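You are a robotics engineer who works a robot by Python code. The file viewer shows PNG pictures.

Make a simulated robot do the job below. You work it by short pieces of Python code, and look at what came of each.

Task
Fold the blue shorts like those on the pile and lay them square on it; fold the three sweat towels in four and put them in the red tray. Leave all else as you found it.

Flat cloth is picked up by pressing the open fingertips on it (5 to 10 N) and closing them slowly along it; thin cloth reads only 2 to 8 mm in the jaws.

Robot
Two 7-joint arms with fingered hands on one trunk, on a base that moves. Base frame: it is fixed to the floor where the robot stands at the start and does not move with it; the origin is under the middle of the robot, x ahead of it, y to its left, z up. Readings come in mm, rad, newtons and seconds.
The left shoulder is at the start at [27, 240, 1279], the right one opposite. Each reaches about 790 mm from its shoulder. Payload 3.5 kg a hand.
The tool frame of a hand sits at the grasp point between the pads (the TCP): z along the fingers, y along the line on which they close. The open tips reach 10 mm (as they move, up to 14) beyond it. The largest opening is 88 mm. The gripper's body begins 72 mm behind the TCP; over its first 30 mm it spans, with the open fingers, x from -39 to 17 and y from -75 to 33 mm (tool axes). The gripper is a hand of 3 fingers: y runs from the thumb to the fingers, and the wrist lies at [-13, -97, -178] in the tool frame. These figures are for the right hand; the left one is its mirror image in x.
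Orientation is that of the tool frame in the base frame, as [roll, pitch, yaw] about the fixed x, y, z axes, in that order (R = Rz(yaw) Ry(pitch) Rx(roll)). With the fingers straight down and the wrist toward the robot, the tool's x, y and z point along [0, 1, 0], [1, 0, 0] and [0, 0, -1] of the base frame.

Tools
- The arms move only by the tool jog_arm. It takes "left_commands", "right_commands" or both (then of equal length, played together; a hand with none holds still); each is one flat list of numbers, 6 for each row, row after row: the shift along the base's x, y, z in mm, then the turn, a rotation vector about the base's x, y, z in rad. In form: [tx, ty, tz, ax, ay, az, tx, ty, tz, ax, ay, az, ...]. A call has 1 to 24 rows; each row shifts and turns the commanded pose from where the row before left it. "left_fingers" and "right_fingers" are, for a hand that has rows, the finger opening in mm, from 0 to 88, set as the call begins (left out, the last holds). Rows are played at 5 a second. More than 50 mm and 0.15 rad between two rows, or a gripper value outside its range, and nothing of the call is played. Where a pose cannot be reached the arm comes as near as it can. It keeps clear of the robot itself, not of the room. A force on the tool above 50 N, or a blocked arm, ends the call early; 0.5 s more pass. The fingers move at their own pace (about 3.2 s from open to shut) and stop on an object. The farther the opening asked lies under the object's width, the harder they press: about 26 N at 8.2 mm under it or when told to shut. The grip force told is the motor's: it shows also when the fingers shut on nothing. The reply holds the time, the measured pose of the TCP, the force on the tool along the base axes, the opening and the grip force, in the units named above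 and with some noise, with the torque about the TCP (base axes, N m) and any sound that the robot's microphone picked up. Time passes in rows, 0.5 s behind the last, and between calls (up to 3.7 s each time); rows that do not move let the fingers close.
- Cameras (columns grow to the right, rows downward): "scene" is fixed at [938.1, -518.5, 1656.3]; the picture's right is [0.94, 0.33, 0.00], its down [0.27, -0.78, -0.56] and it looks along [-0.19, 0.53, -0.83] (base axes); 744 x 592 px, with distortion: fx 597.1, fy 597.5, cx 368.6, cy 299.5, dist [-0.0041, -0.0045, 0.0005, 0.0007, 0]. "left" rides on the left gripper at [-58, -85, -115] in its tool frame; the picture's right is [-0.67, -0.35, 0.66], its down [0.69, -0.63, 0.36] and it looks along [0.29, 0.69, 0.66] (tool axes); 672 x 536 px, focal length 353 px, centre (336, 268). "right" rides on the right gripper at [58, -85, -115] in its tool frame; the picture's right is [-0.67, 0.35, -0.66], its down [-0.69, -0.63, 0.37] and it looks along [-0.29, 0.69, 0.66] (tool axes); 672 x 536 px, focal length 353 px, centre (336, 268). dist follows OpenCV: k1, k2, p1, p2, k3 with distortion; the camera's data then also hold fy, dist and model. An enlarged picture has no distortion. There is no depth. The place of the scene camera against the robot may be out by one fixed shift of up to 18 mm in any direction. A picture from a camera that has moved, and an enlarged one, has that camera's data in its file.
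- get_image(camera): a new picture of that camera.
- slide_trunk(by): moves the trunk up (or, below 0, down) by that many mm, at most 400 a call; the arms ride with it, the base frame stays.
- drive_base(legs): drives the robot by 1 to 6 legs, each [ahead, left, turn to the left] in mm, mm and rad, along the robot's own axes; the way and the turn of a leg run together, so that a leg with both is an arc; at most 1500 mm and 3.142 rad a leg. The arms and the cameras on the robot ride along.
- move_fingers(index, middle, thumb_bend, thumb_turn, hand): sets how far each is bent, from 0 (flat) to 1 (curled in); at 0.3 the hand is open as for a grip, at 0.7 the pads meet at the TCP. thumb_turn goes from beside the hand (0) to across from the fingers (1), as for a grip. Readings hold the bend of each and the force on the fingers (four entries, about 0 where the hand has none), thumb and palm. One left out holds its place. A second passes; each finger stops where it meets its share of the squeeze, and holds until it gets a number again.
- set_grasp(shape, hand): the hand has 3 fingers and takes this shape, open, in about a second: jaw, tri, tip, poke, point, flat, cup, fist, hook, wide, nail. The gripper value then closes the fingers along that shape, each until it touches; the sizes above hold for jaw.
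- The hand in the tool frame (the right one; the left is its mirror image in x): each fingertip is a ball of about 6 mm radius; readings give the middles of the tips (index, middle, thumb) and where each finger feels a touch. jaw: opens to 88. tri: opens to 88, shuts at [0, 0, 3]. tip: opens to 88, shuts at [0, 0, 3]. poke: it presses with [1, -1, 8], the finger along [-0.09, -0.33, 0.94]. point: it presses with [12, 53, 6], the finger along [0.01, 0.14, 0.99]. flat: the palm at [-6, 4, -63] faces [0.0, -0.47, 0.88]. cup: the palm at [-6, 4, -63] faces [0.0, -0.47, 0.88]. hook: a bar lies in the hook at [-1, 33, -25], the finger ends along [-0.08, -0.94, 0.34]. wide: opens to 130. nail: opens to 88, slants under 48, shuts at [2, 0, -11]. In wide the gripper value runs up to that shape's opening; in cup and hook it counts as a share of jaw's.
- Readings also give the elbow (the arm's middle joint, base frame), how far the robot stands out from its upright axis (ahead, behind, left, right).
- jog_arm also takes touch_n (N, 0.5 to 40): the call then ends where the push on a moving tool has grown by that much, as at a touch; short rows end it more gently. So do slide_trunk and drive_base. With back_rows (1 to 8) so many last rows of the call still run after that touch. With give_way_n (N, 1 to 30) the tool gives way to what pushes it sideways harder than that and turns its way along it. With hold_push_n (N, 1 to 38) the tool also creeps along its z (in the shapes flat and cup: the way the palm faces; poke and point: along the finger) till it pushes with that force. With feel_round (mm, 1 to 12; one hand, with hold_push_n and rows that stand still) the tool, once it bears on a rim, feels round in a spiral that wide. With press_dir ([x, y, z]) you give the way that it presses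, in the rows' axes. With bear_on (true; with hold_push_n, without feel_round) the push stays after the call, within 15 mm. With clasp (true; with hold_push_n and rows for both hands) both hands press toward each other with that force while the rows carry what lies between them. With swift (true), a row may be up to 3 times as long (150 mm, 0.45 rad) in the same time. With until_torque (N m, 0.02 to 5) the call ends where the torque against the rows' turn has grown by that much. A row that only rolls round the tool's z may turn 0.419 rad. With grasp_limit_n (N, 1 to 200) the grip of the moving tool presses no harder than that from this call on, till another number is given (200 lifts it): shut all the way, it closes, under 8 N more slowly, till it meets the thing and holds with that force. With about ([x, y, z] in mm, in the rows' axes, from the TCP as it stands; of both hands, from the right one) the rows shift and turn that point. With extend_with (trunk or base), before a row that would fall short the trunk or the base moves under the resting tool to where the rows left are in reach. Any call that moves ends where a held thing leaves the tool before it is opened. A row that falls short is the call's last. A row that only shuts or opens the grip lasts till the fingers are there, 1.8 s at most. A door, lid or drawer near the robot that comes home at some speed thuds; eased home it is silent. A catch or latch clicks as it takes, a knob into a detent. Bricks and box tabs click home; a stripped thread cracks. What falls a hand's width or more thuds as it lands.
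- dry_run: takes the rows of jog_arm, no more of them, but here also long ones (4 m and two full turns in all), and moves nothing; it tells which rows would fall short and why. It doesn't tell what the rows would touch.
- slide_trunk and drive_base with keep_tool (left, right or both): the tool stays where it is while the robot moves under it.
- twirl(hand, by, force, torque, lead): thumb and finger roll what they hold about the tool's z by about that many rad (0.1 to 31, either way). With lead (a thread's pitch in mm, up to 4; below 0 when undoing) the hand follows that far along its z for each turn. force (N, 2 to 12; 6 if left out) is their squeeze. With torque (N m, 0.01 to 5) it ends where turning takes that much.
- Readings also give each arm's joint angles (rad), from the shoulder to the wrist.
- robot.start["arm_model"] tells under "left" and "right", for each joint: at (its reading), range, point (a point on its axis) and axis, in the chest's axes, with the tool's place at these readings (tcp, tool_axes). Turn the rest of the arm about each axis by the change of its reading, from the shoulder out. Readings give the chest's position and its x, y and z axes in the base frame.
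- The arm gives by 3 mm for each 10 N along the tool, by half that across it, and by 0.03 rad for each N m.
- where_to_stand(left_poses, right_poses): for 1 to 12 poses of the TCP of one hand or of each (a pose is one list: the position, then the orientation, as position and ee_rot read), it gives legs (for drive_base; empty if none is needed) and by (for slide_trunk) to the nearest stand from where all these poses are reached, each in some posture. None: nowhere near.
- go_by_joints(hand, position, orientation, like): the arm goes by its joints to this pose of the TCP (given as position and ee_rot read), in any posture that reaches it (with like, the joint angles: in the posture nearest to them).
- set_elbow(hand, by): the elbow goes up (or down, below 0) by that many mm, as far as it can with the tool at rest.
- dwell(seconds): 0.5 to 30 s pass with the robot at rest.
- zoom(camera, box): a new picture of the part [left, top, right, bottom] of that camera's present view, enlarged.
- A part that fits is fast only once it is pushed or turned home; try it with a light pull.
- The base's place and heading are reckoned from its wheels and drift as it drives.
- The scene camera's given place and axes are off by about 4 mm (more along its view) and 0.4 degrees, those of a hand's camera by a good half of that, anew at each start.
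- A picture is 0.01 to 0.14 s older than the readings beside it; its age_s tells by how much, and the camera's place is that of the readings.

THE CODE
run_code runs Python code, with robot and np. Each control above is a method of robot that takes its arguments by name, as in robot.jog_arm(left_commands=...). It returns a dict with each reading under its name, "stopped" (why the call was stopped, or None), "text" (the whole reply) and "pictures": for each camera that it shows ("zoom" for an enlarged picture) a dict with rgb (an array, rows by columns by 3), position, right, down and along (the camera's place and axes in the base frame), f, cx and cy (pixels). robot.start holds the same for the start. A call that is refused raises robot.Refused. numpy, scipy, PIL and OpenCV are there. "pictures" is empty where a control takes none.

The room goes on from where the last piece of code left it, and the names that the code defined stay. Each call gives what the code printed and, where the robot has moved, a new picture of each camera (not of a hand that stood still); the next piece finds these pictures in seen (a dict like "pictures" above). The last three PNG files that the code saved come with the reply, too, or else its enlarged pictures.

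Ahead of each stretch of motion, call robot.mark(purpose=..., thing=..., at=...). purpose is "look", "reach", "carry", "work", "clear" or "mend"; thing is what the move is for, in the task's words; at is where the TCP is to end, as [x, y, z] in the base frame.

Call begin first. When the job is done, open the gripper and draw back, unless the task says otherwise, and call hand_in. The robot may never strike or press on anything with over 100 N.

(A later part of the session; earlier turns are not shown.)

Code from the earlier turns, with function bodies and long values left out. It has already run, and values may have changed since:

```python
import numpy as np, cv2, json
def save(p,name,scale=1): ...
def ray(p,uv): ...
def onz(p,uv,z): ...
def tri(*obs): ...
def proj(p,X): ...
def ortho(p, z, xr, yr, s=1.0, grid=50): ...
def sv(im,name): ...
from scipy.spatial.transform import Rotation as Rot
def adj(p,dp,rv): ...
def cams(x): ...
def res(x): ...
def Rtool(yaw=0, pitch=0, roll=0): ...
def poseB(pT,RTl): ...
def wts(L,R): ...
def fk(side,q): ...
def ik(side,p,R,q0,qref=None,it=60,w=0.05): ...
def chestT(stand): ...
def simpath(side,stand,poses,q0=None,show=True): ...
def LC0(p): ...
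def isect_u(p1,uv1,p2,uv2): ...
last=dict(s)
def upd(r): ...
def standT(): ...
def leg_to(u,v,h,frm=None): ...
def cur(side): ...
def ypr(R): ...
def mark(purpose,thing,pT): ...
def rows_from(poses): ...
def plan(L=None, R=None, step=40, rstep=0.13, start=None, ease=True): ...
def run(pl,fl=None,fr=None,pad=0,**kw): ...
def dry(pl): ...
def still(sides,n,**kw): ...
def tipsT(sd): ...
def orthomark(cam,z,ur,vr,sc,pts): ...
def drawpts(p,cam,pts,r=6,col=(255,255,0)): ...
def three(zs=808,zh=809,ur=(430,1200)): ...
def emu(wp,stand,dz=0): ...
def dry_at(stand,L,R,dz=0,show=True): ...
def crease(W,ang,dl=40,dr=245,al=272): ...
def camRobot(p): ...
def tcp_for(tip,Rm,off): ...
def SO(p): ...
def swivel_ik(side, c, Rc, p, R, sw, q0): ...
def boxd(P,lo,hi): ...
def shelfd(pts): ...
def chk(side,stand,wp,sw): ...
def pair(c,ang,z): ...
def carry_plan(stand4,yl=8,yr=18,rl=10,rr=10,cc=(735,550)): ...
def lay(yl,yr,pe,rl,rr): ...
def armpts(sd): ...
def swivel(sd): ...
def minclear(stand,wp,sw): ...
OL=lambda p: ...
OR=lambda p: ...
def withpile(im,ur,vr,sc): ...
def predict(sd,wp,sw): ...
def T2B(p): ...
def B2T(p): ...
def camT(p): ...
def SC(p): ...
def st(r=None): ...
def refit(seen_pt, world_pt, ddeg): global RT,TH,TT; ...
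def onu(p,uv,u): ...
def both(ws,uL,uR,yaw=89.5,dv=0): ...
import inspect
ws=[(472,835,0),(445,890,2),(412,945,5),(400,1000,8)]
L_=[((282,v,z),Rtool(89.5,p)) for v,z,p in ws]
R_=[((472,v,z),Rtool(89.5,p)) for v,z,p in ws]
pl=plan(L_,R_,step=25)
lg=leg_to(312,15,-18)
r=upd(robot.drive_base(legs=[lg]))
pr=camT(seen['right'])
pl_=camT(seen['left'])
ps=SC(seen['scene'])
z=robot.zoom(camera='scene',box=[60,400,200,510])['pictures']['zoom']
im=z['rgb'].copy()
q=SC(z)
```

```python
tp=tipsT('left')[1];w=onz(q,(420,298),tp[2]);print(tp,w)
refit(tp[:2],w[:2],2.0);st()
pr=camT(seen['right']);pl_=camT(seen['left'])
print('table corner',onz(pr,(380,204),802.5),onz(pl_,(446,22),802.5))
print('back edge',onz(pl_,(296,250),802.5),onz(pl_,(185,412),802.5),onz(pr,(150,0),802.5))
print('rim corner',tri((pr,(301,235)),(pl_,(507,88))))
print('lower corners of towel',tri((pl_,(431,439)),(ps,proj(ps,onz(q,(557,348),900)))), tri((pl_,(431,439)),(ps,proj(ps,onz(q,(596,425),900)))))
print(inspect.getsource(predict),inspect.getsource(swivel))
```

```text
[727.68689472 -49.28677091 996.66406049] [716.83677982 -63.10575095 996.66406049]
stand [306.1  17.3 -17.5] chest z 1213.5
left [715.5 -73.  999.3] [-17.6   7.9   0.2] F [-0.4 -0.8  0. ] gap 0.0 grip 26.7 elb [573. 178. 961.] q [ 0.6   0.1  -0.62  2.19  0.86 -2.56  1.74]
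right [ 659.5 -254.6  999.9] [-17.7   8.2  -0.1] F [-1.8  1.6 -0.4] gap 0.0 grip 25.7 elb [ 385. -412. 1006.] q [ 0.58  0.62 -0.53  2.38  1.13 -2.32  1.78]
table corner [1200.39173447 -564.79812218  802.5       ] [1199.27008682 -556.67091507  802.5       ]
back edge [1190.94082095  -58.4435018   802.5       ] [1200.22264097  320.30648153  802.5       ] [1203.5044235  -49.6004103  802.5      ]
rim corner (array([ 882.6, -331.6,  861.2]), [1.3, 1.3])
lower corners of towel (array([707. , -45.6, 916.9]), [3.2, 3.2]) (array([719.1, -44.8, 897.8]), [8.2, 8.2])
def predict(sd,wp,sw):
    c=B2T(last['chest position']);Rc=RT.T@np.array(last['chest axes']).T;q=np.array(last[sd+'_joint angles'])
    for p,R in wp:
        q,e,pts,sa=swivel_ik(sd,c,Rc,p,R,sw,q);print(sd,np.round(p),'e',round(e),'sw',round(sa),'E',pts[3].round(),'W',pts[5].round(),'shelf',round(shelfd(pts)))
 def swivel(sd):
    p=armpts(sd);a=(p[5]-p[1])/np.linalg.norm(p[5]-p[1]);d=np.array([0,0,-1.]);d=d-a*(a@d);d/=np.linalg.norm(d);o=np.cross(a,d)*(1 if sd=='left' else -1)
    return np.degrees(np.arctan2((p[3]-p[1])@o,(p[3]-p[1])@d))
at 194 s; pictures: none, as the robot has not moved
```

```python
def AL(a,l,z):
    u,v,h=standT();h=np.radians(h);return np.array([u+a*np.cos(h)-l*np.sin(h),v+a*np.sin(h)+l*np.cos(h),z])
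def toAL(p):
    u,v,h=standT();h=np.radians(h);d=np.array(p[:2])-[u,v];return np.array([d[0]*np.cos(h)+d[1]*np.sin(h),-d[0]*np.sin(h)+d[1]*np.cos(h),p[2]])
def RA(y=0,p=0,r=0): return Rtool(standT()[2]+y,p,r)
def go(L=None,R=None,fl=None,fr=None,step=40,rstep=0.13,**kw):
    pl=plan(L,R,step=step,rstep=rstep)
    n=len(next(iter(pl.values())))-1
    sub=lambda p:p if n<=24 else [p[int(round(i))] for i in np.linspace(0,n,25)]
    d=robot.dry_run(**{sd+'_commands':rows_from(sub(p)) for sd,p in pl.items()})
    if 'every row is in reach' not in d['text']: print('NOT RUN:',d['text'][:600]);return None
    r=run(pl,fl=fl,fr=fr,**kw);st(r);return r
print(toAL(cur('left')[0]),toAL(cur('right')[0]))
ZT=802.5
ws=[(392,70,160,8),(378,95,125,7),(387,100,103,5),(412,100,82,1),(442,100,58,-3),(468,100,35,-7),(482,100,19,-10)]
L_=[(AL(a,l,ZT+h),RA(0,p)) for a,l,h,p in ws];R_=[(AL(a,l-190.5,ZT+h),RA(0,p)) for a,l,h,p in ws]
mark('work','blue sweat towel',R_[-1][0])
r=go(L_,R_,step=18)
```

```text
[417.63745801  37.09020983 999.3       ] [ 418.83016487 -152.96827446  999.9       ]
stopped: None t 197.9
stand [306.1  17.3 -17.5] chest z 1213.6
left [796.6 -31.8 821.2] [-17.3  -9.9   0.1] F [ 0.3 -0.9 -0.1] gap 0.0 grip 25.9 elb [616. 259. 989.] q [ 0.64  0.43 -0.74  1.64  0.87 -1.74  1.42]
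right [ 738.7 -212.7  820.7] [-17.4  -9.9   0.1] F [-1.1  1.6  0.6] gap 0.0 grip 25.6 elb [ 434. -368. 1002.] q [ 0.71  0.46 -0.84  1.63  0.9  -1.7   1.51]
at 198 s; pictures: scene, right, left
```

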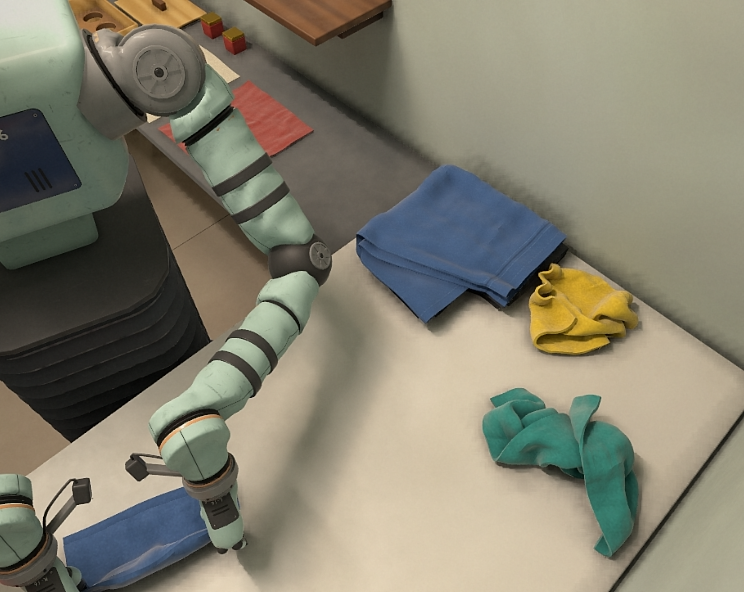

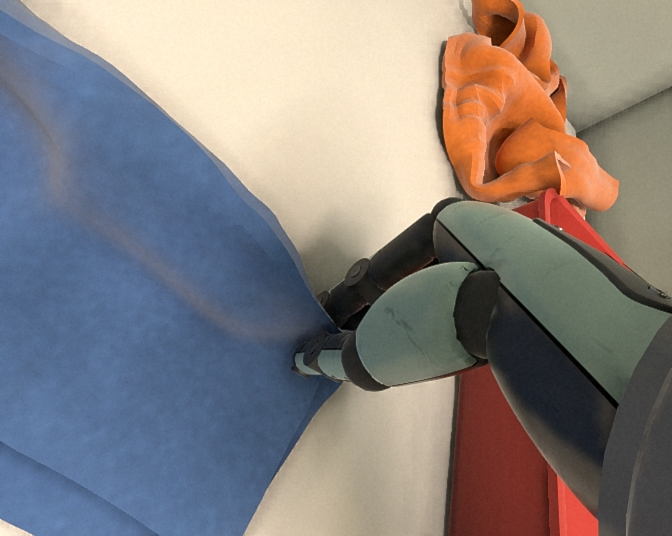

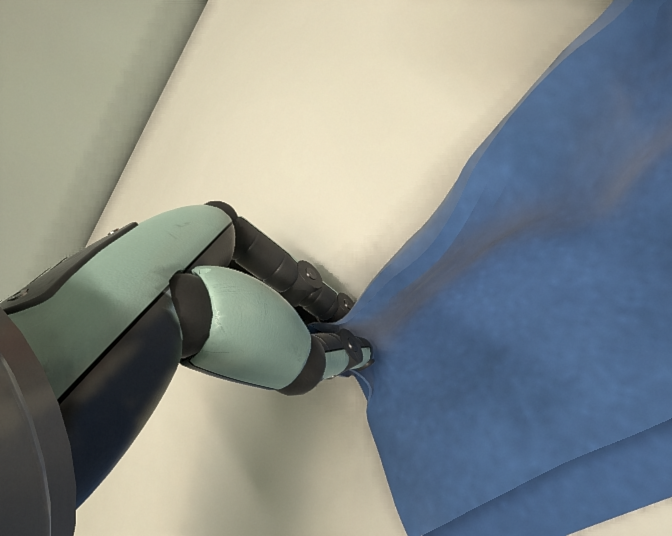

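```python
def camA(cam):
    u,v,h=standT();Rz=Rot.from_euler('z',-h,degrees=True).as_matrix();q=dict(cam)
    q['position']=Rz@(np.array(cam['position'])-[u,v,0])
    for k in('right','down','along'):q[k]=Rz@np.array(cam[k])
    return q
def look(z=805,ar=(330,560),lr=(-160,170),s=2.2,cams=('left','right','scene'),name='o.png'):
    ims=[]
    for c in cams:
        if c=='scene':
            p0=robot.get_image(camera='scene')['pictures']['scene'];cs=camA(SC(p0))
            uv=proj(cs,np.array([[a,l,z] for a in ar for l in lr]));lo=np.maximum(uv.min(0),0);hi=np.minimum(uv.max(0),[743,591])
            p=robot.zoom(camera='scene',box=[int(lo[0]),int(lo[1]),int(hi[0]),int(hi[1])])['pictures']['zoom'];cam=camA(SC(p))
        else: cam=camA(camT(robot.get_image(camera=c)['pictures'][c]))
        ims.append(ortho(cam,z,ar,lr,s))
    sv(np.vstack(ims),name)
look()
```

```text
at 198 s; pictures: o.png
```

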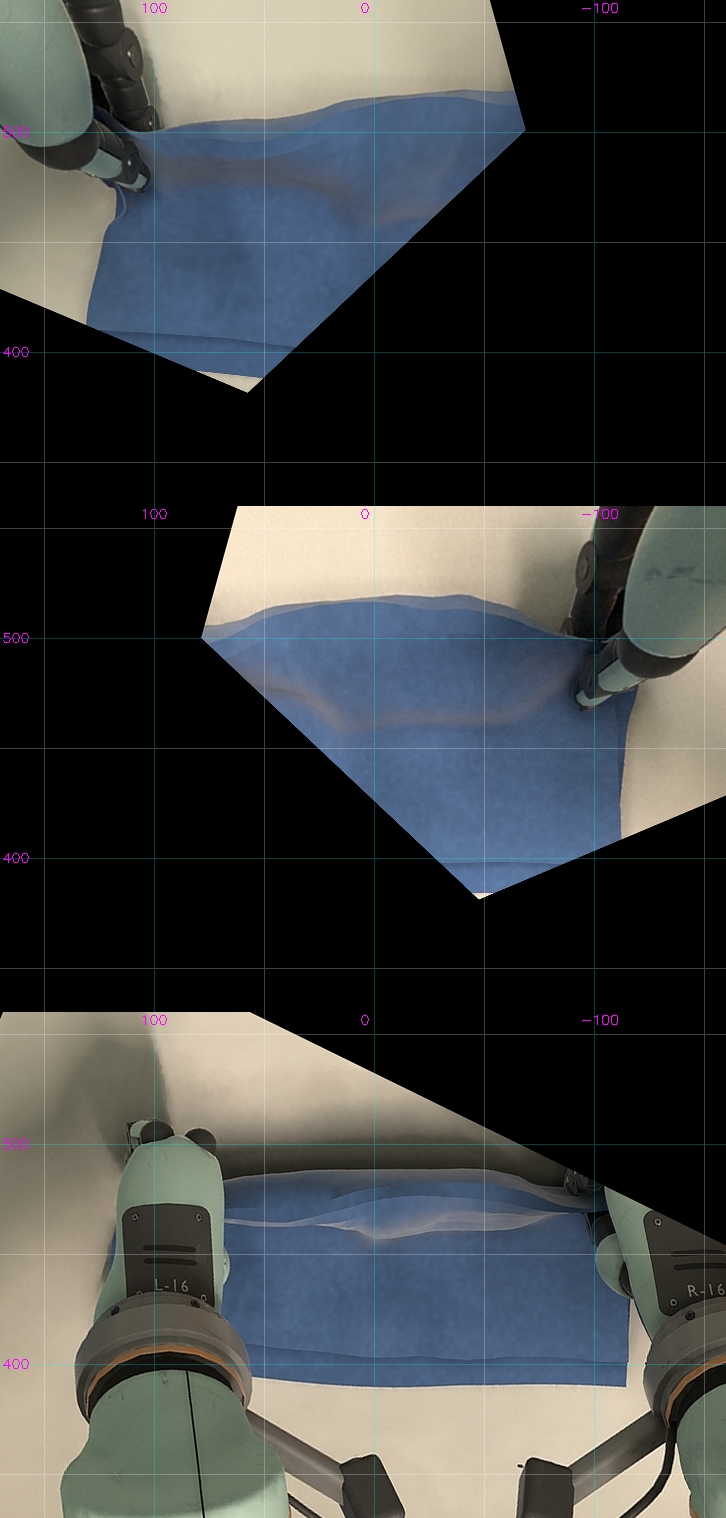

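```python
L_=[(AL(484,100,ZT+12.5),RA(0,3))];R_=[(AL(484,-90.5,ZT+12.5),RA(0,3))]
mark('work','blue sweat towel',R_[-1][0])
r=go(L_,R_,step=10,rstep=0.1)
r=still(['left','right'],5,hold_push_n=4);st(r)
r=still(['left','right'],5,hold_push_n=4,left_fingers=26,right_fingers=26);st(r)
look()
```

```text
stopped: None t 199.2
stand [306.   17.3 -17.5] chest z 1212.9
left [797.1 -32.6 815.4] [-17.6   2.8  -0.2] F [-0.2 -0.2  1. ] gap 0.0 grip 26.1 elb [597. 281. 976.] q [ 0.56  0.47 -0.81  1.74  0.55 -1.55  1.46]
right [ 740.6 -214.   815.7] [-17.5   2.7  -0.1] F [-1.4  1.3  2.1] gap 0.0 grip 26.4 elb [ 413. -376.  992.] q [ 0.64  0.5  -0.92  1.73  0.59 -1.56  1.58]
stopped: None t 200.5
stand [306.1  17.3 -17.5] chest z 1212.9
left [797.3 -32.4 814.3] [-17.7   2.8  -0.3] F [-0.4 -1.   5.5] gap 0.0 grip 26.0 elb [597. 281. 976.] q [ 0.56  0.47 -0.81  1.74  0.55 -1.54  1.46]
right [ 740.4 -213.1  814.6] [-17.4   2.7  -0.1] F [-0.4  1.8  1.9] gap 0.0 grip 25.9 elb [ 413. -375.  992.] q [ 0.64  0.5  -0.92  1.72  0.59 -1.56  1.58]
stopped: None t 202.6
stand [306.   17.3 -17.5] chest z 1212.9
left [797.2 -32.7 812.7] [-17.6   2.6  -0.3] F [-2.4 -1.   5.8] gap 26.1 grip 0.1 elb [598. 280. 976.] q [ 0.56  0.47 -0.81  1.73  0.55 -1.54  1.46]
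right [ 740.3 -213.8  813.2] [-17.5   2.6  -0.1] F [-0.1  1.4  4.6] gap 24.6 grip 0.0 elb [ 413. -375.  992.] q [ 0.64  0.5  -0.92  1.71  0.59 -1.55  1.58]
at 203 s; pictures: scene, right, left, o.png
```

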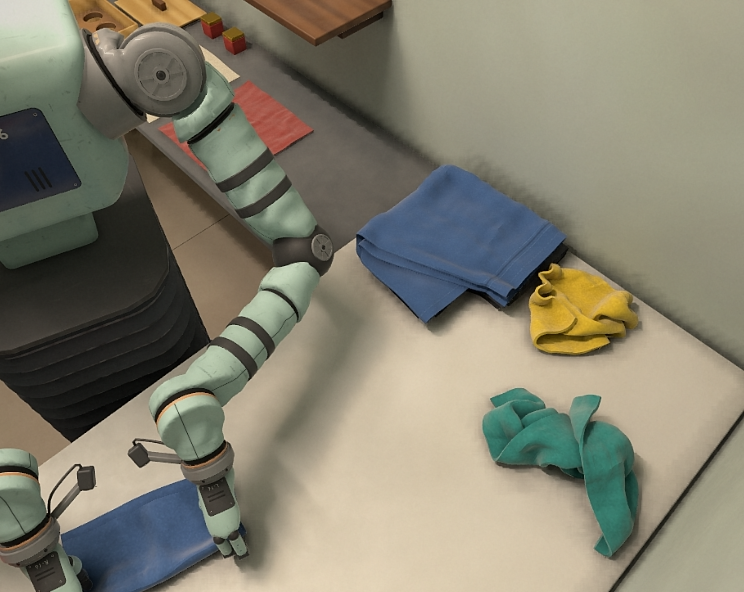

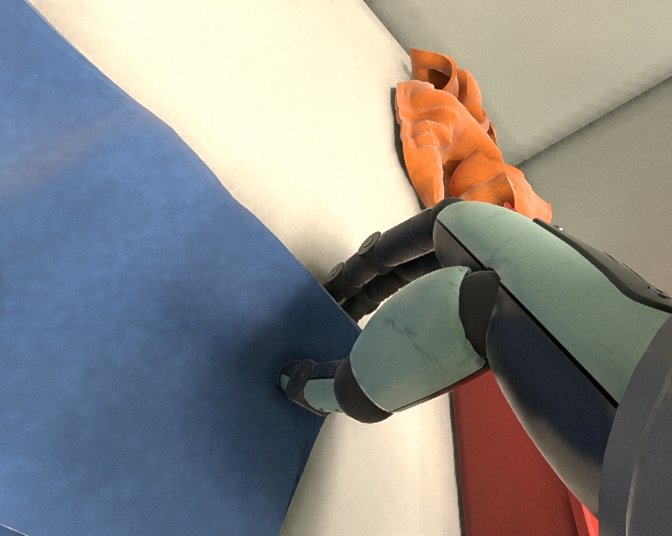

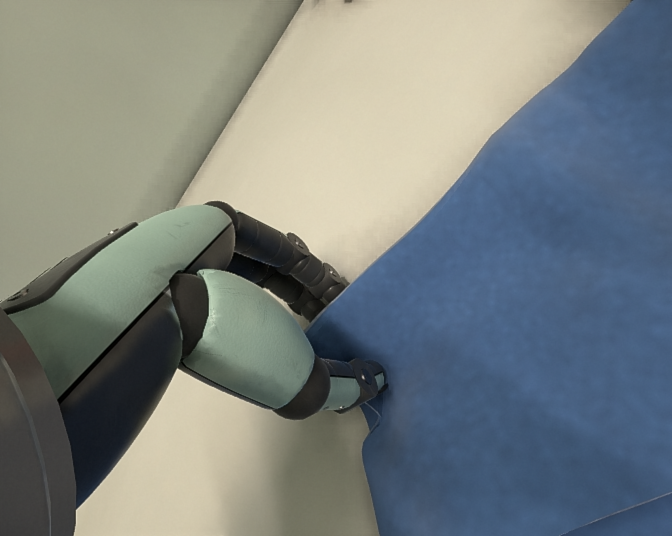

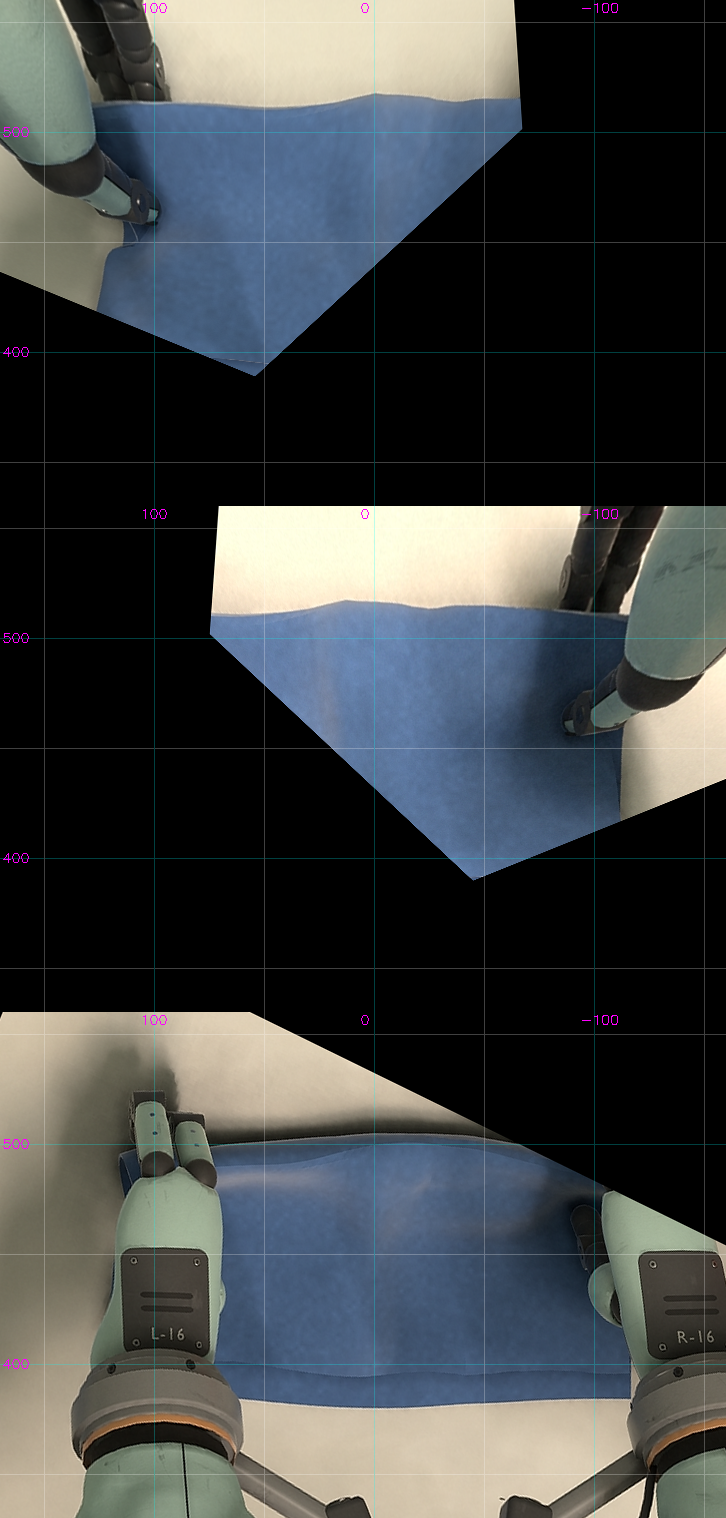

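```python
L_=[(AL(486,101,ZT+40),RA(0,3)),(AL(460,170,ZT+95),RA(0,2)),(AL(425,225,ZT+130),RA(0,0)),(AL(420,230,ZT+135),RA(0,0))]
R_=[(AL(486,-91,ZT+40),RA(0,3)),(AL(468,-48,ZT+66),RA(45,1)),(AL(447,0,ZT+46),RA(87,0)),(AL(445,3,ZT+30),RA(90,0))]
mark('reach','blue sweat towel',R_[-1][0])
pl=plan(L_,R_,step=30)
dry(pl)
```

```text
15 rows: every row is in reach
left fingertips at the last pose, as now bent (base frame): [[758.0, -263.0, 932.0], [768.0, -253.0, 932.0], [735.0, -233.0, 932.0]]
right fingertips at the last pose, as now bent (base frame): [[618.0, -411.0, 828.0], [628.0, -421.0, 828.0], [595.0, -442.0, 828.0]]
at 203 s; pictures: scene
```

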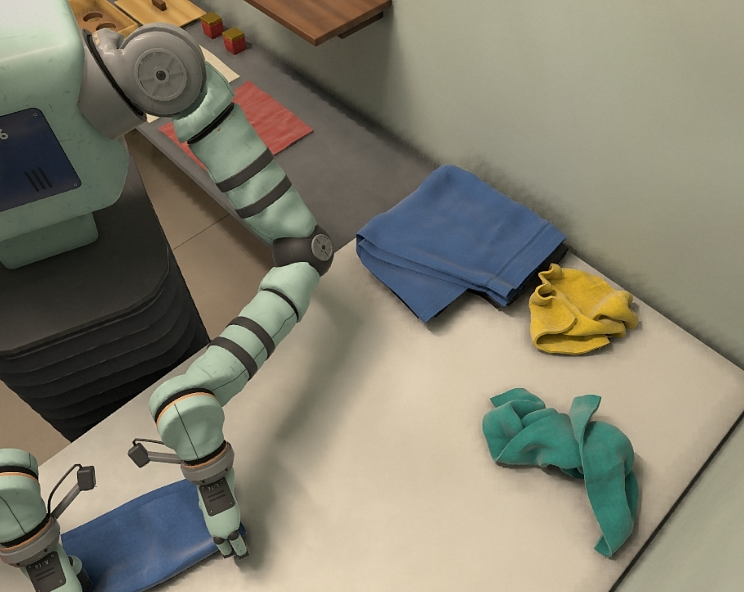

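```python
r=run(pl,fl=56,fr=60);st(r)
look()
```

```text
stopped: None t 206.2
stand [306.   17.3 -17.5] chest z 1213.6
left [776.4 110.9 934.6] [-17.4   0.4   0.3] F [ 0.4 -1.3 -0.6] gap 53.4 grip 0.0 elb [ 578.  404. 1024.] q [ 0.38  0.86 -0.43  2.27  1.06 -1.86  1.46]
right [ 732.2 -113.3  829.6] [72.7  0.4 -0. ] F [-0.4  0.   0. ] gap 62.1 grip 0.2 elb [ 486. -379. 1061.] q [ 0.97  0.52 -1.13  1.42  1.73 -1.05 -0.43]
at 206 s; pictures: scene, right, left, o.png
```

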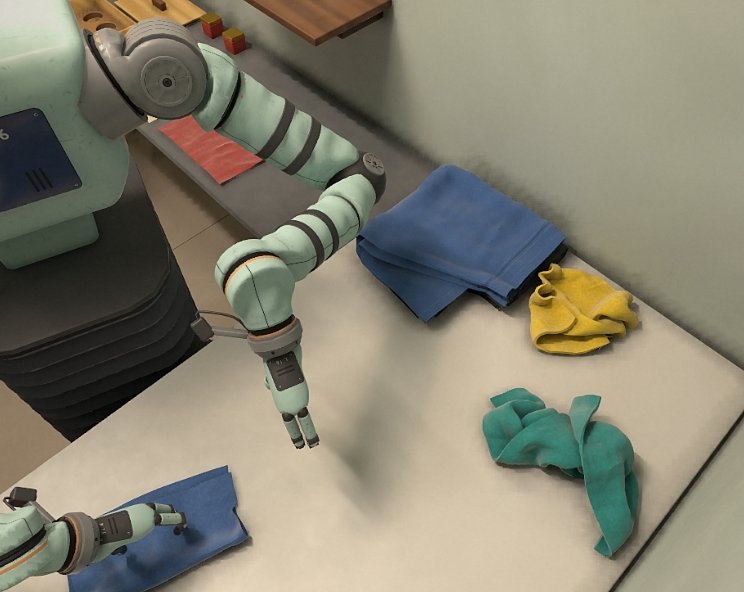

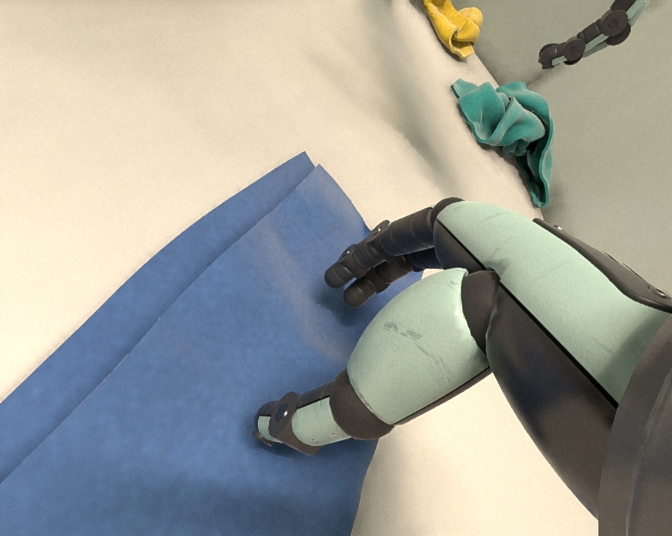

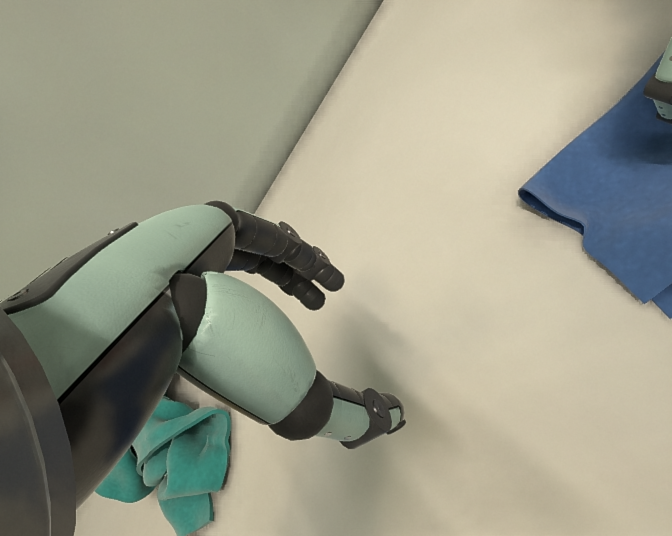

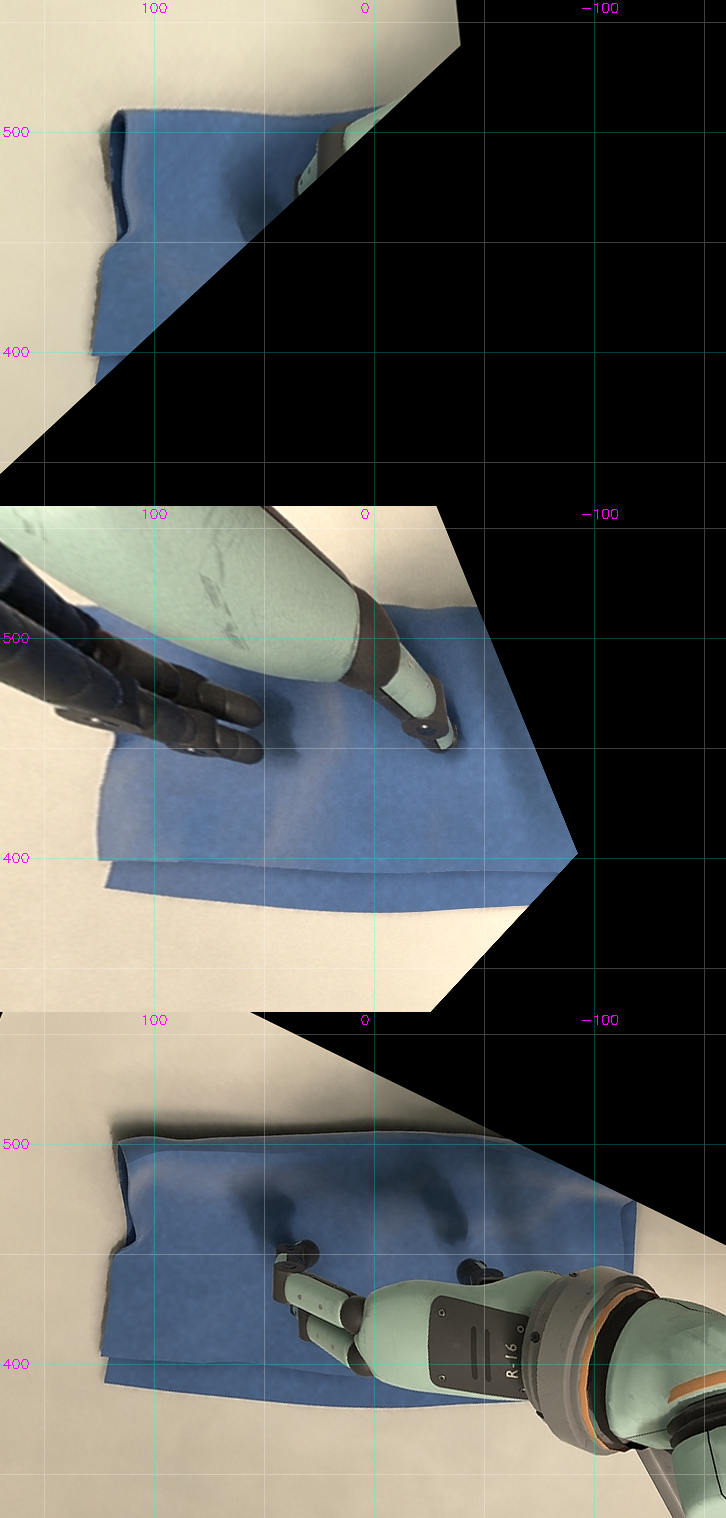

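```python
mark('work','blue sweat towel',AL(443,5,ZT+11))
r=go(None,[(AL(443,5,ZT+15),RA(90,0))],step=10)
r=still(['right'],5,hold_push_n=8);st(r)
if not r['stopped']:
    r=still(['right'],12,hold_push_n=8,right_fingers=0);st(r)
look()
```

```text
stopped: None t 207.8
stand [306.   17.3 -17.5] chest z 1213.6
left [776.1 111.3 935. ] [-17.5   0.4   0.3] F [ 0.5 -1.3 -0.4] gap 53.4 grip 0.1 elb [ 578.  404. 1025.] q [ 0.38  0.86 -0.43  2.27  1.07 -1.87  1.46]
right [ 729.4 -112.   818.9] [72.6 -0.2  0. ] F [ 0.3  0.5 -0.1] gap 62.1 grip 0.0 elb [ 484. -375. 1056.] q [ 0.96  0.51 -1.14  1.41  1.71 -1.04 -0.43]
stopped: None t 209.2
stand [306.   17.3 -17.5] chest z 1213.7
left [775.8 111.3 935.1] [-17.5   0.4   0.4] F [ 0.3 -1.7 -0.2] gap 53.4 grip 0.0 elb [ 578.  404. 1025.] q [ 0.38  0.86 -0.43  2.27  1.07 -1.86  1.46]
right [ 730.  -111.4  811.5] [72.5  0.2 -0.1] F [ 0.8 -0.4  7.9] gap 61.5 grip 0.1 elb [ 483. -373. 1052.] q [ 0.95  0.49 -1.13  1.38  1.7  -1.03 -0.46]
stopped: None t 214.6
stand [306.   17.3 -17.5] chest z 1213.7
left [775.7 111.3 935.2] [-17.5   0.4   0.3] F [ 0.5 -1.7 -0.5] gap 53.4 grip 0.0 elb [ 578.  404. 1025.] q [ 0.38  0.86 -0.43  2.27  1.07 -1.86  1.46]
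right [ 730.1 -111.8  812.1] [72.6 -0.2 -0.1] F [0.7 0.4 7.9] gap 0.0 grip 26.0 elb [ 484. -372. 1053.] q [ 0.95  0.49 -1.14  1.38  1.7  -1.03 -0.45]
at 215 s; pictures: scene, right, o.png
```

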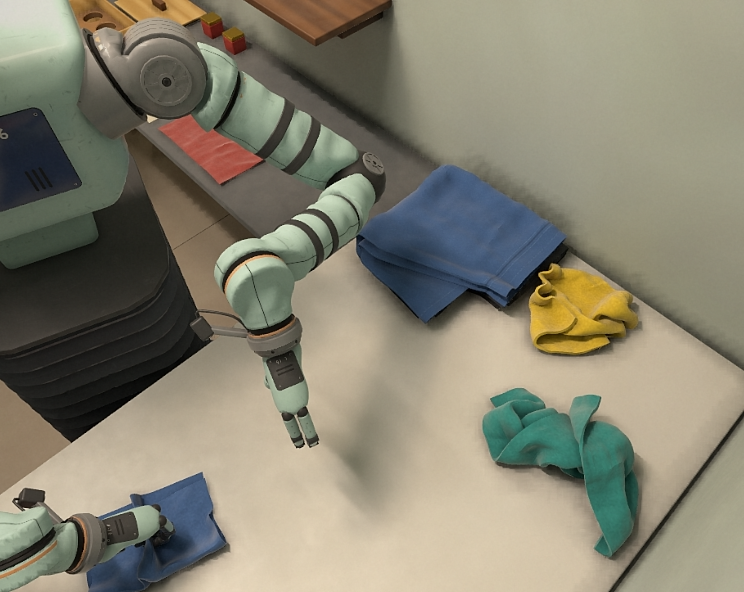

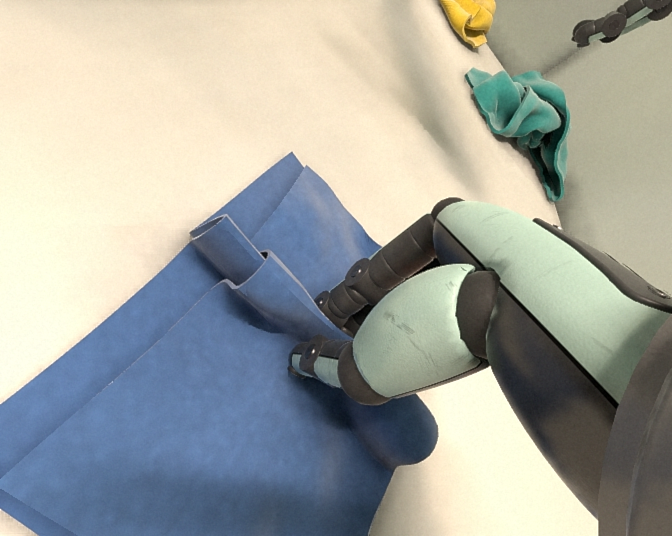

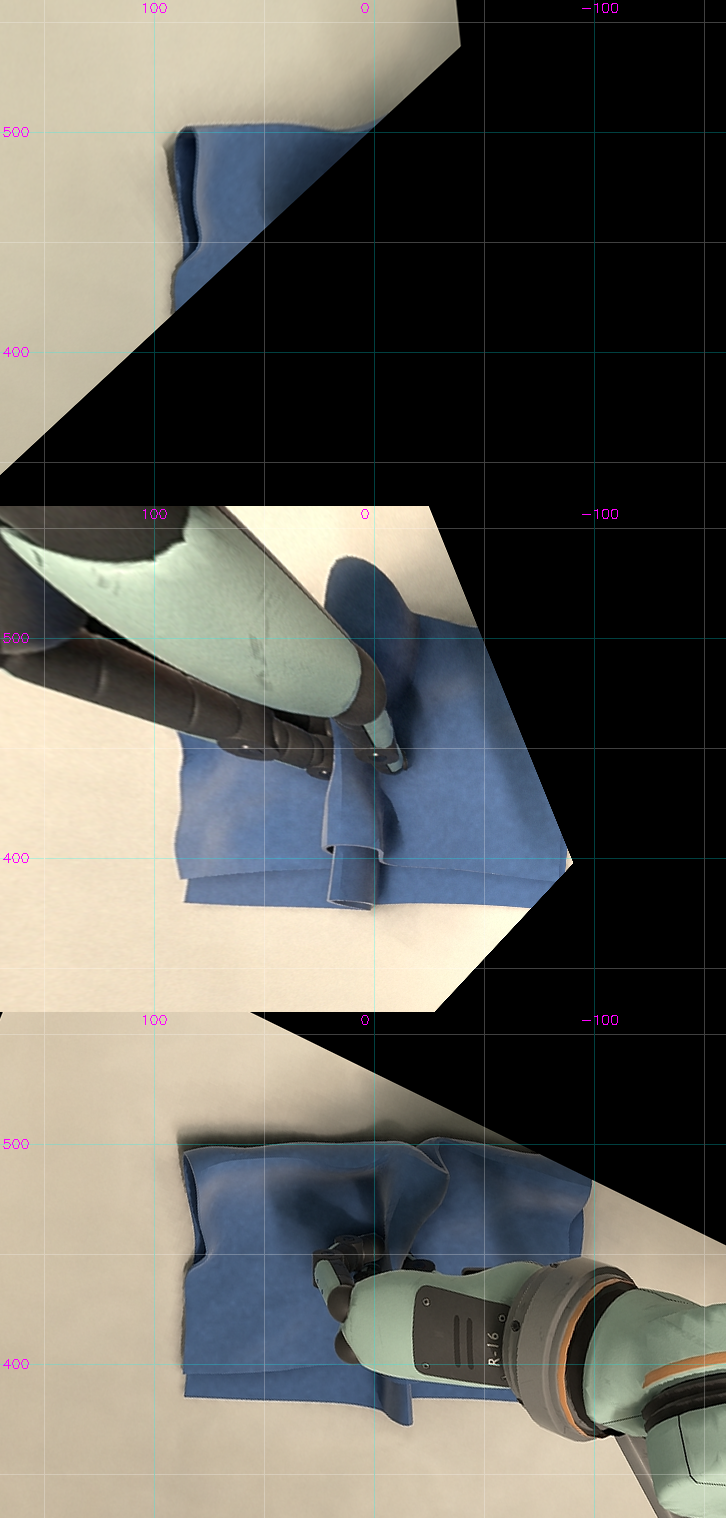

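```python
p0=cur('right')[0]
W1=[(p0+[0,0,60],RA(90,0)),(p0+[0,-8,130],RA(82,0)),((715,-250,990),Rtool(38,3)),((700,-400,992),Rtool(6,6)),((700,-443,975),Rtool(0,8))]
lay=lambda u0,v,zf,dz=0:[((u0+a,v,zf+h),Rtool(0,p)) for a,h,p in [(0,125,8),(6,100,7),(30,80,5),(60,57,3),(85,35,1),(100,17,0)]]
for u0 in (708,570):
    r=robot.dry_run(right_commands=rows_from([cur('right')]+W1+lay(u0,-443,806)));print(r['text'][:700])
print(swivel('right'))
predict('right',W1+lay(708,-443,806),swivel('right'))
predict('right',W1+lay(570,-443,806),45)
```

```text
every row is in reach
right fingertips at the last pose, as now bent (base frame): [[534.0, -753.0, 816.0], [529.0, -765.0, 816.0], [521.0, -752.0, 816.0]]
every row is in reach
right fingertips at the last pose, as now bent (base frame): [[411.0, -692.0, 816.0], [405.0, -703.0, 816.0], [398.0, -691.0, 816.0]]
70.70241553429597
right [ 730. -112.  872.] e 0 sw 71 E [ 488. -385. 1072.] W [ 713. -208. 1050.] shelf 789
right [ 730. -120.  942.] e 0 sw 71 E [ 488. -406. 1099.] W [ 700. -213. 1120.] shelf 790
right [ 715 -250  990] e 0 sw 71 E [ 402. -480. 1114.] W [ 639. -325. 1163.] shelf 789
right [ 700 -400  992] e 0 sw 71 E [ 315. -507. 1115.] W [ 587. -425. 1159.] shelf 788
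right [ 700 -443  975] e 0 sw 71 E [ 298. -506. 1107.] W [ 579. -456. 1138.] shelf 788
right [ 708 -443  931] e 0 sw 71 E [ 303. -497. 1088.] W [ 587. -456. 1094.] shelf 788
right [ 714 -443  906] e 0 sw 71 E [ 311. -492. 1079.] W [ 596. -456. 1071.] shelf 788
right [ 738 -443  886] e 0 sw 71 E [ 341. -484. 1076.] W [ 626. -456. 1055.] shelf 788
right [ 768 -443  863] e 0 sw 71 E [ 378. -471. 1074.] W [ 662. -456. 1036.] shelf 789
right [ 793 -443  841] e 0 sw 71 E [ 411. -453. 1072.] W [ 693. -456. 1017.] shelf 789
right [ 808 -443  823] e 0 sw 71 E [ 433. -438. 1071.] W [ 711. -456. 1001.] shelf 789
right [ 730. -112.  872.] e 0 sw 45 E [ 462. -341. 1009.] W [ 713. -208. 1050.] shelf 789
right [ 730. -120.  942.] e 0 sw 45 E [ 470. -356. 1026.] W [ 700. -213. 1120.] shelf 789
right [ 715 -250  990] e 0 sw 45 E [ 404. -424. 1030.] W [ 639. -325. 1163.] shelf 789
right [ 700 -400  992] e 0 sw 45 E [ 332. -456. 1030.] W [ 587. -425. 1159.] shelf 788
right [ 700 -443  975] e 0 sw 45 E [ 315. -456. 1025.] W [ 579. -456. 1138.] shelf 788
right [ 570 -443  931] e 0 sw 45 E [ 183. -416.  993.] W [ 449. -456. 1094.] shelf 785
right [ 576 -443  906] e 0 sw 45 E [ 187. -411.  988.] W [ 458. -456. 1071.] shelf 785
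right [ 600 -443  886] e 0 sw 45 E [ 212. -417.  986.] W [ 488. -456. 1055.] shelf 786
right [ 630 -443  863] e 0 sw 45 E [ 243. -421.  984.] W [ 524. -456. 1036.] shelf 786
right [ 655 -443  841] e 0 sw 45 E [ 272. -422.  984.] W [ 555. -456. 1017.] shelf 787
right [ 670 -443  823] e 0 sw 45 E [ 289. -420.  983.] W [ 573. -456. 1001.] shelf 787
at 215 s; pictures: scene
```

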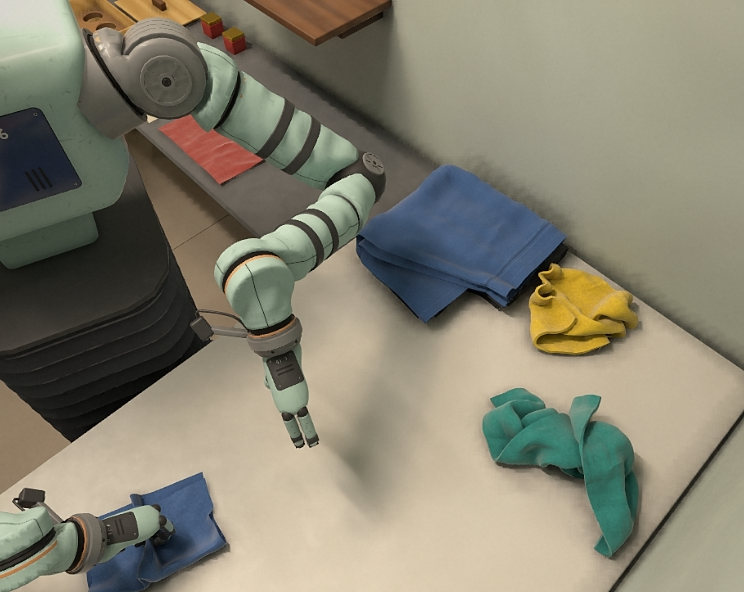

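```python
W1=[(p0+[0,0,60],RA(90,0)),(p0+[0,-6,128],RA(80,0)),((722,-200,980),Rtool(35,3)),((712,-320,990),Rtool(5,6))]
mark('carry','blue sweat towel',W1[-1][0])
r=go(None,W1,step=28,rstep=0.11)
print(swivel('right'))
```

```text
stopped: None t 218.6
stand [306.   17.3 -17.5] chest z 1213.6
left [775.8 110.6 935.2] [-17.5   0.4   0.4] F [ 0.2 -1.3 -0.1] gap 53.4 grip 0.1 elb [ 578.  404. 1025.] q [ 0.38  0.86 -0.43  2.27  1.07 -1.87  1.46]
right [ 711.4 -320.3  985.9] [5.  6.  0.2] F [-0.4  1.1  0.2] gap 0.0 grip 26.2 elb [ 363. -510. 1167.] q [ 0.91  1.22 -0.92  2.09  1.17 -1.13  1.11]
85.8179656603807
at 219 s; pictures: scene, right
```

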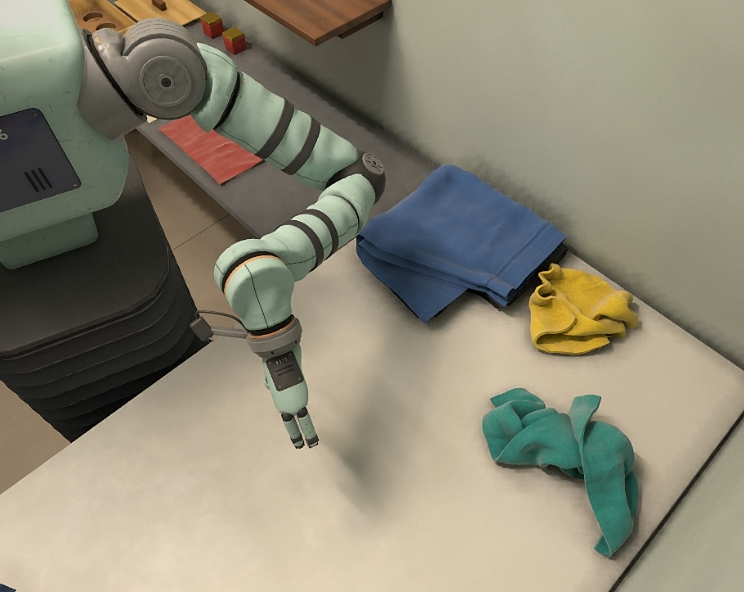

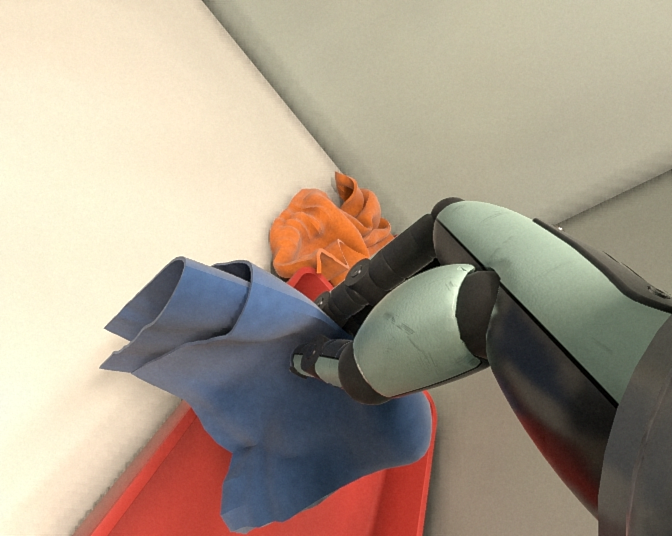

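```python
mark('carry','blue sweat towel',cur('right')[0])
r=upd(robot.set_elbow(hand='right',by=-140));st(r);print(swivel('right'))
z=robot.zoom(camera='right',box=[60,200,480,535])['pictures']['zoom'];save(z,'a.png',1.4)
```

```text
stopped: None t 220.1
stand [306.   17.3 -17.5] chest z 1214.0
left [776.2 111.  935.3] [-17.5   0.4   0.4] F [0.9 0.2 0.3] gap 53.4 grip 0.1 elb [ 578.  404. 1025.] q [ 0.38  0.86 -0.43  2.27  1.07 -1.86  1.46]
right [ 711.4 -319.3  986.4] [4.9 6.  0.3] F [ 0.3  1.3 -0.7] gap 0.0 grip 25.7 elb [ 360. -440. 1022.] q [ 0.53  0.73 -0.28  2.07  1.23 -1.68  0.86]
46.76472678697644
at 220 s; pictures: scene, a.png
```

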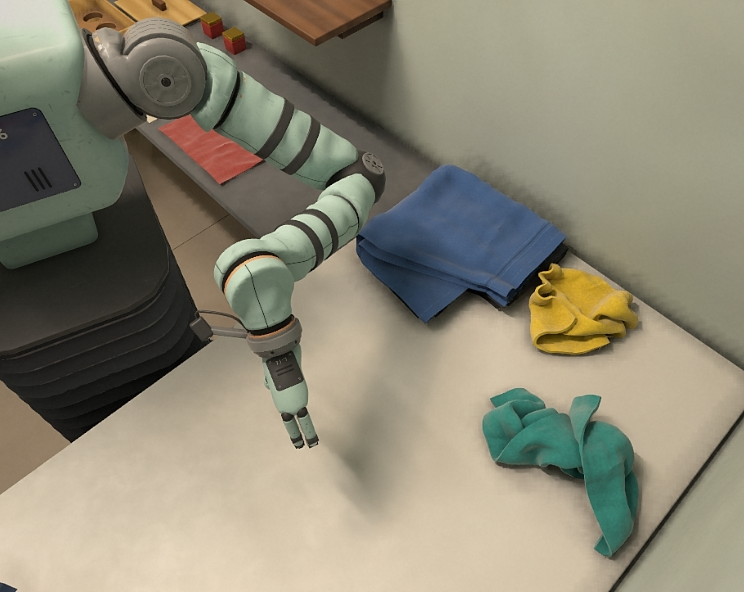

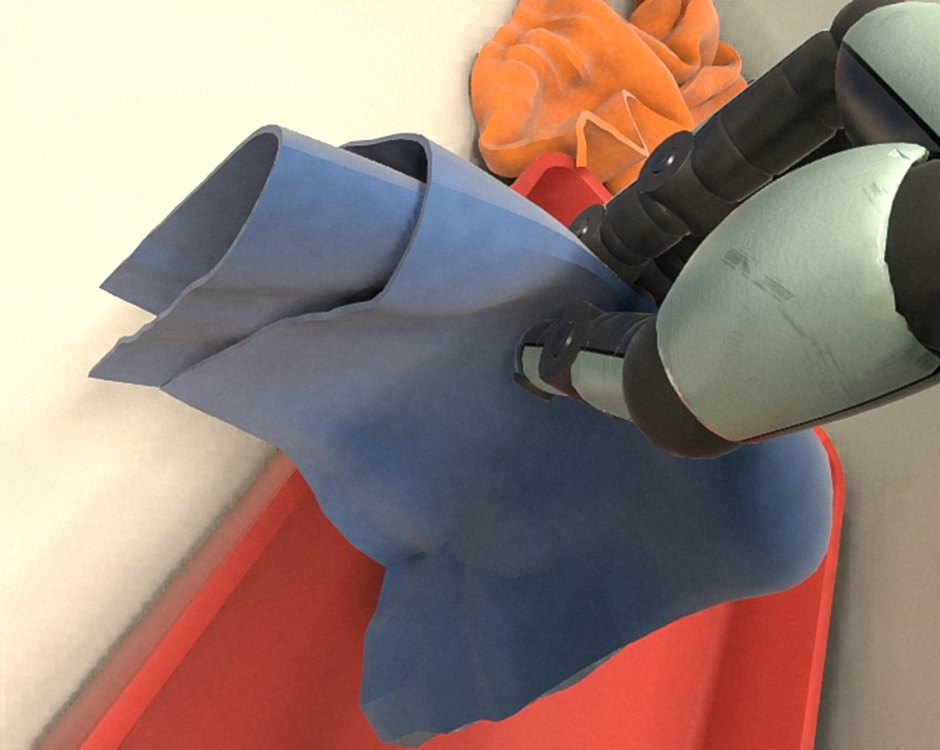

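```python
W2=[((600,-400,988),Rtool(2,4)),((510,-440,980),Rtool(0,2)),((487,-443,950),Rtool(0,0))]
W3=[((u,-443,z),Rtool(0,p)) for u,z,p in [(490,915,0),(520,896,0),(560,888,0),(600,866,0),(640,840,0),(690,828,0),(808,824,0)]]
r=robot.dry_run(right_commands=rows_from([cur('right')]+W2+W3));print(r['text'][:300])
predict('right',W2+W3,47)
print(B2T(last['chest position']),armpts('right')[1])
```

```text
every row is in reach
right fingertips at the last pose, as now bent (base frame): [[535.0, -754.0, 821.0], [529.0, -765.0, 820.0], [521.0, -754.0, 821.0]]
right [ 600 -400  988] e 0 sw 47 E [ 243. -455. 1019.] W [ 492. -417. 1159.] shelf 787
right [ 510 -440  980] e 0 sw 47 E [ 156. -428. 1017.] W [ 407. -453. 1154.] shelf 785
right [ 487 -443  950] e 0 sw 47 E [ 134. -406. 1008.] W [ 390. -456. 1128.] shelf 784
right [ 490 -443  915] e 0 sw 47 E [ 130. -391.  998.] W [ 393. -456. 1093.] shelf 784
right [ 520 -443  896] e 0 sw 47 E [ 153. -401.  994.] W [ 423. -456. 1074.] shelf 785
right [ 560 -443  888] e 0 sw 47 E [ 188. -417.  993.] W [ 463. -456. 1066.] shelf 786
right [ 600 -443  866] e 0 sw 47 E [ 223. -424.  990.] W [ 503. -456. 1044.] shelf 786
right [ 640 -443  840] e 0 sw 47 E [ 259. -425.  988.] W [ 543. -456. 1018.] shelf 787
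right [ 690 -443  828] e 0 sw 47 E [ 308. -427.  993.] W [ 593. -456. 1006.] shelf 788
right [ 808 -443  824] e 0 sw 47 E [ 429. -408. 1031.] W [ 711. -456. 1002.] shelf 789
[ 298.00643538   19.21662534 1214.        ] [ 271.36879787 -224.42801594 1214.0569577 ]
at 220 s; pictures: scene
```

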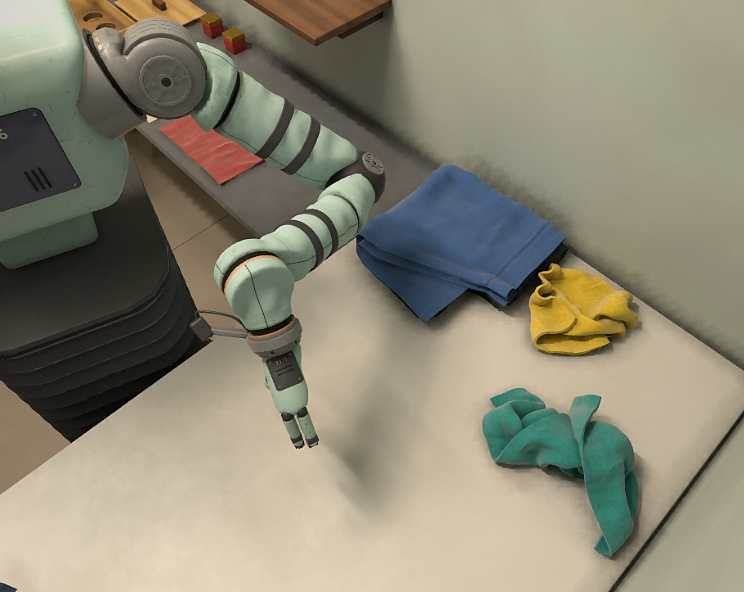

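```python
mark('carry','blue sweat towel',W2[-1][0])
r=go(None,W2,step=30);print(swivel('right'))
pr=camT(robot.get_image(camera='right')['pictures']['right'])
sv(ortho(pr,862,(440,920),(-600,-260),1.8),'a.png')
```

```text
stopped: None t 223.2
stand [306.   17.3 -17.5] chest z 1213.6
left [775.8 110.3 935.1] [-17.5   0.4   0.4] F [ 1.7  0.1 -0.5] gap 53.4 grip 0.1 elb [ 578.  403. 1024.] q [ 0.38  0.86 -0.43  2.27  1.07 -1.86  1.45]
right [ 486.6 -443.8  949.6] [-0.   0.4 -0.2] F [ 0.4  1.1 -0.1] gap 0.0 grip 25.5 elb [ 114. -427. 1046.] q [-0.36  0.9   0.42  2.34  1.52 -1.49  0.43]
60.569372184286955
at 223 s; pictures: scene, right, a.png
```

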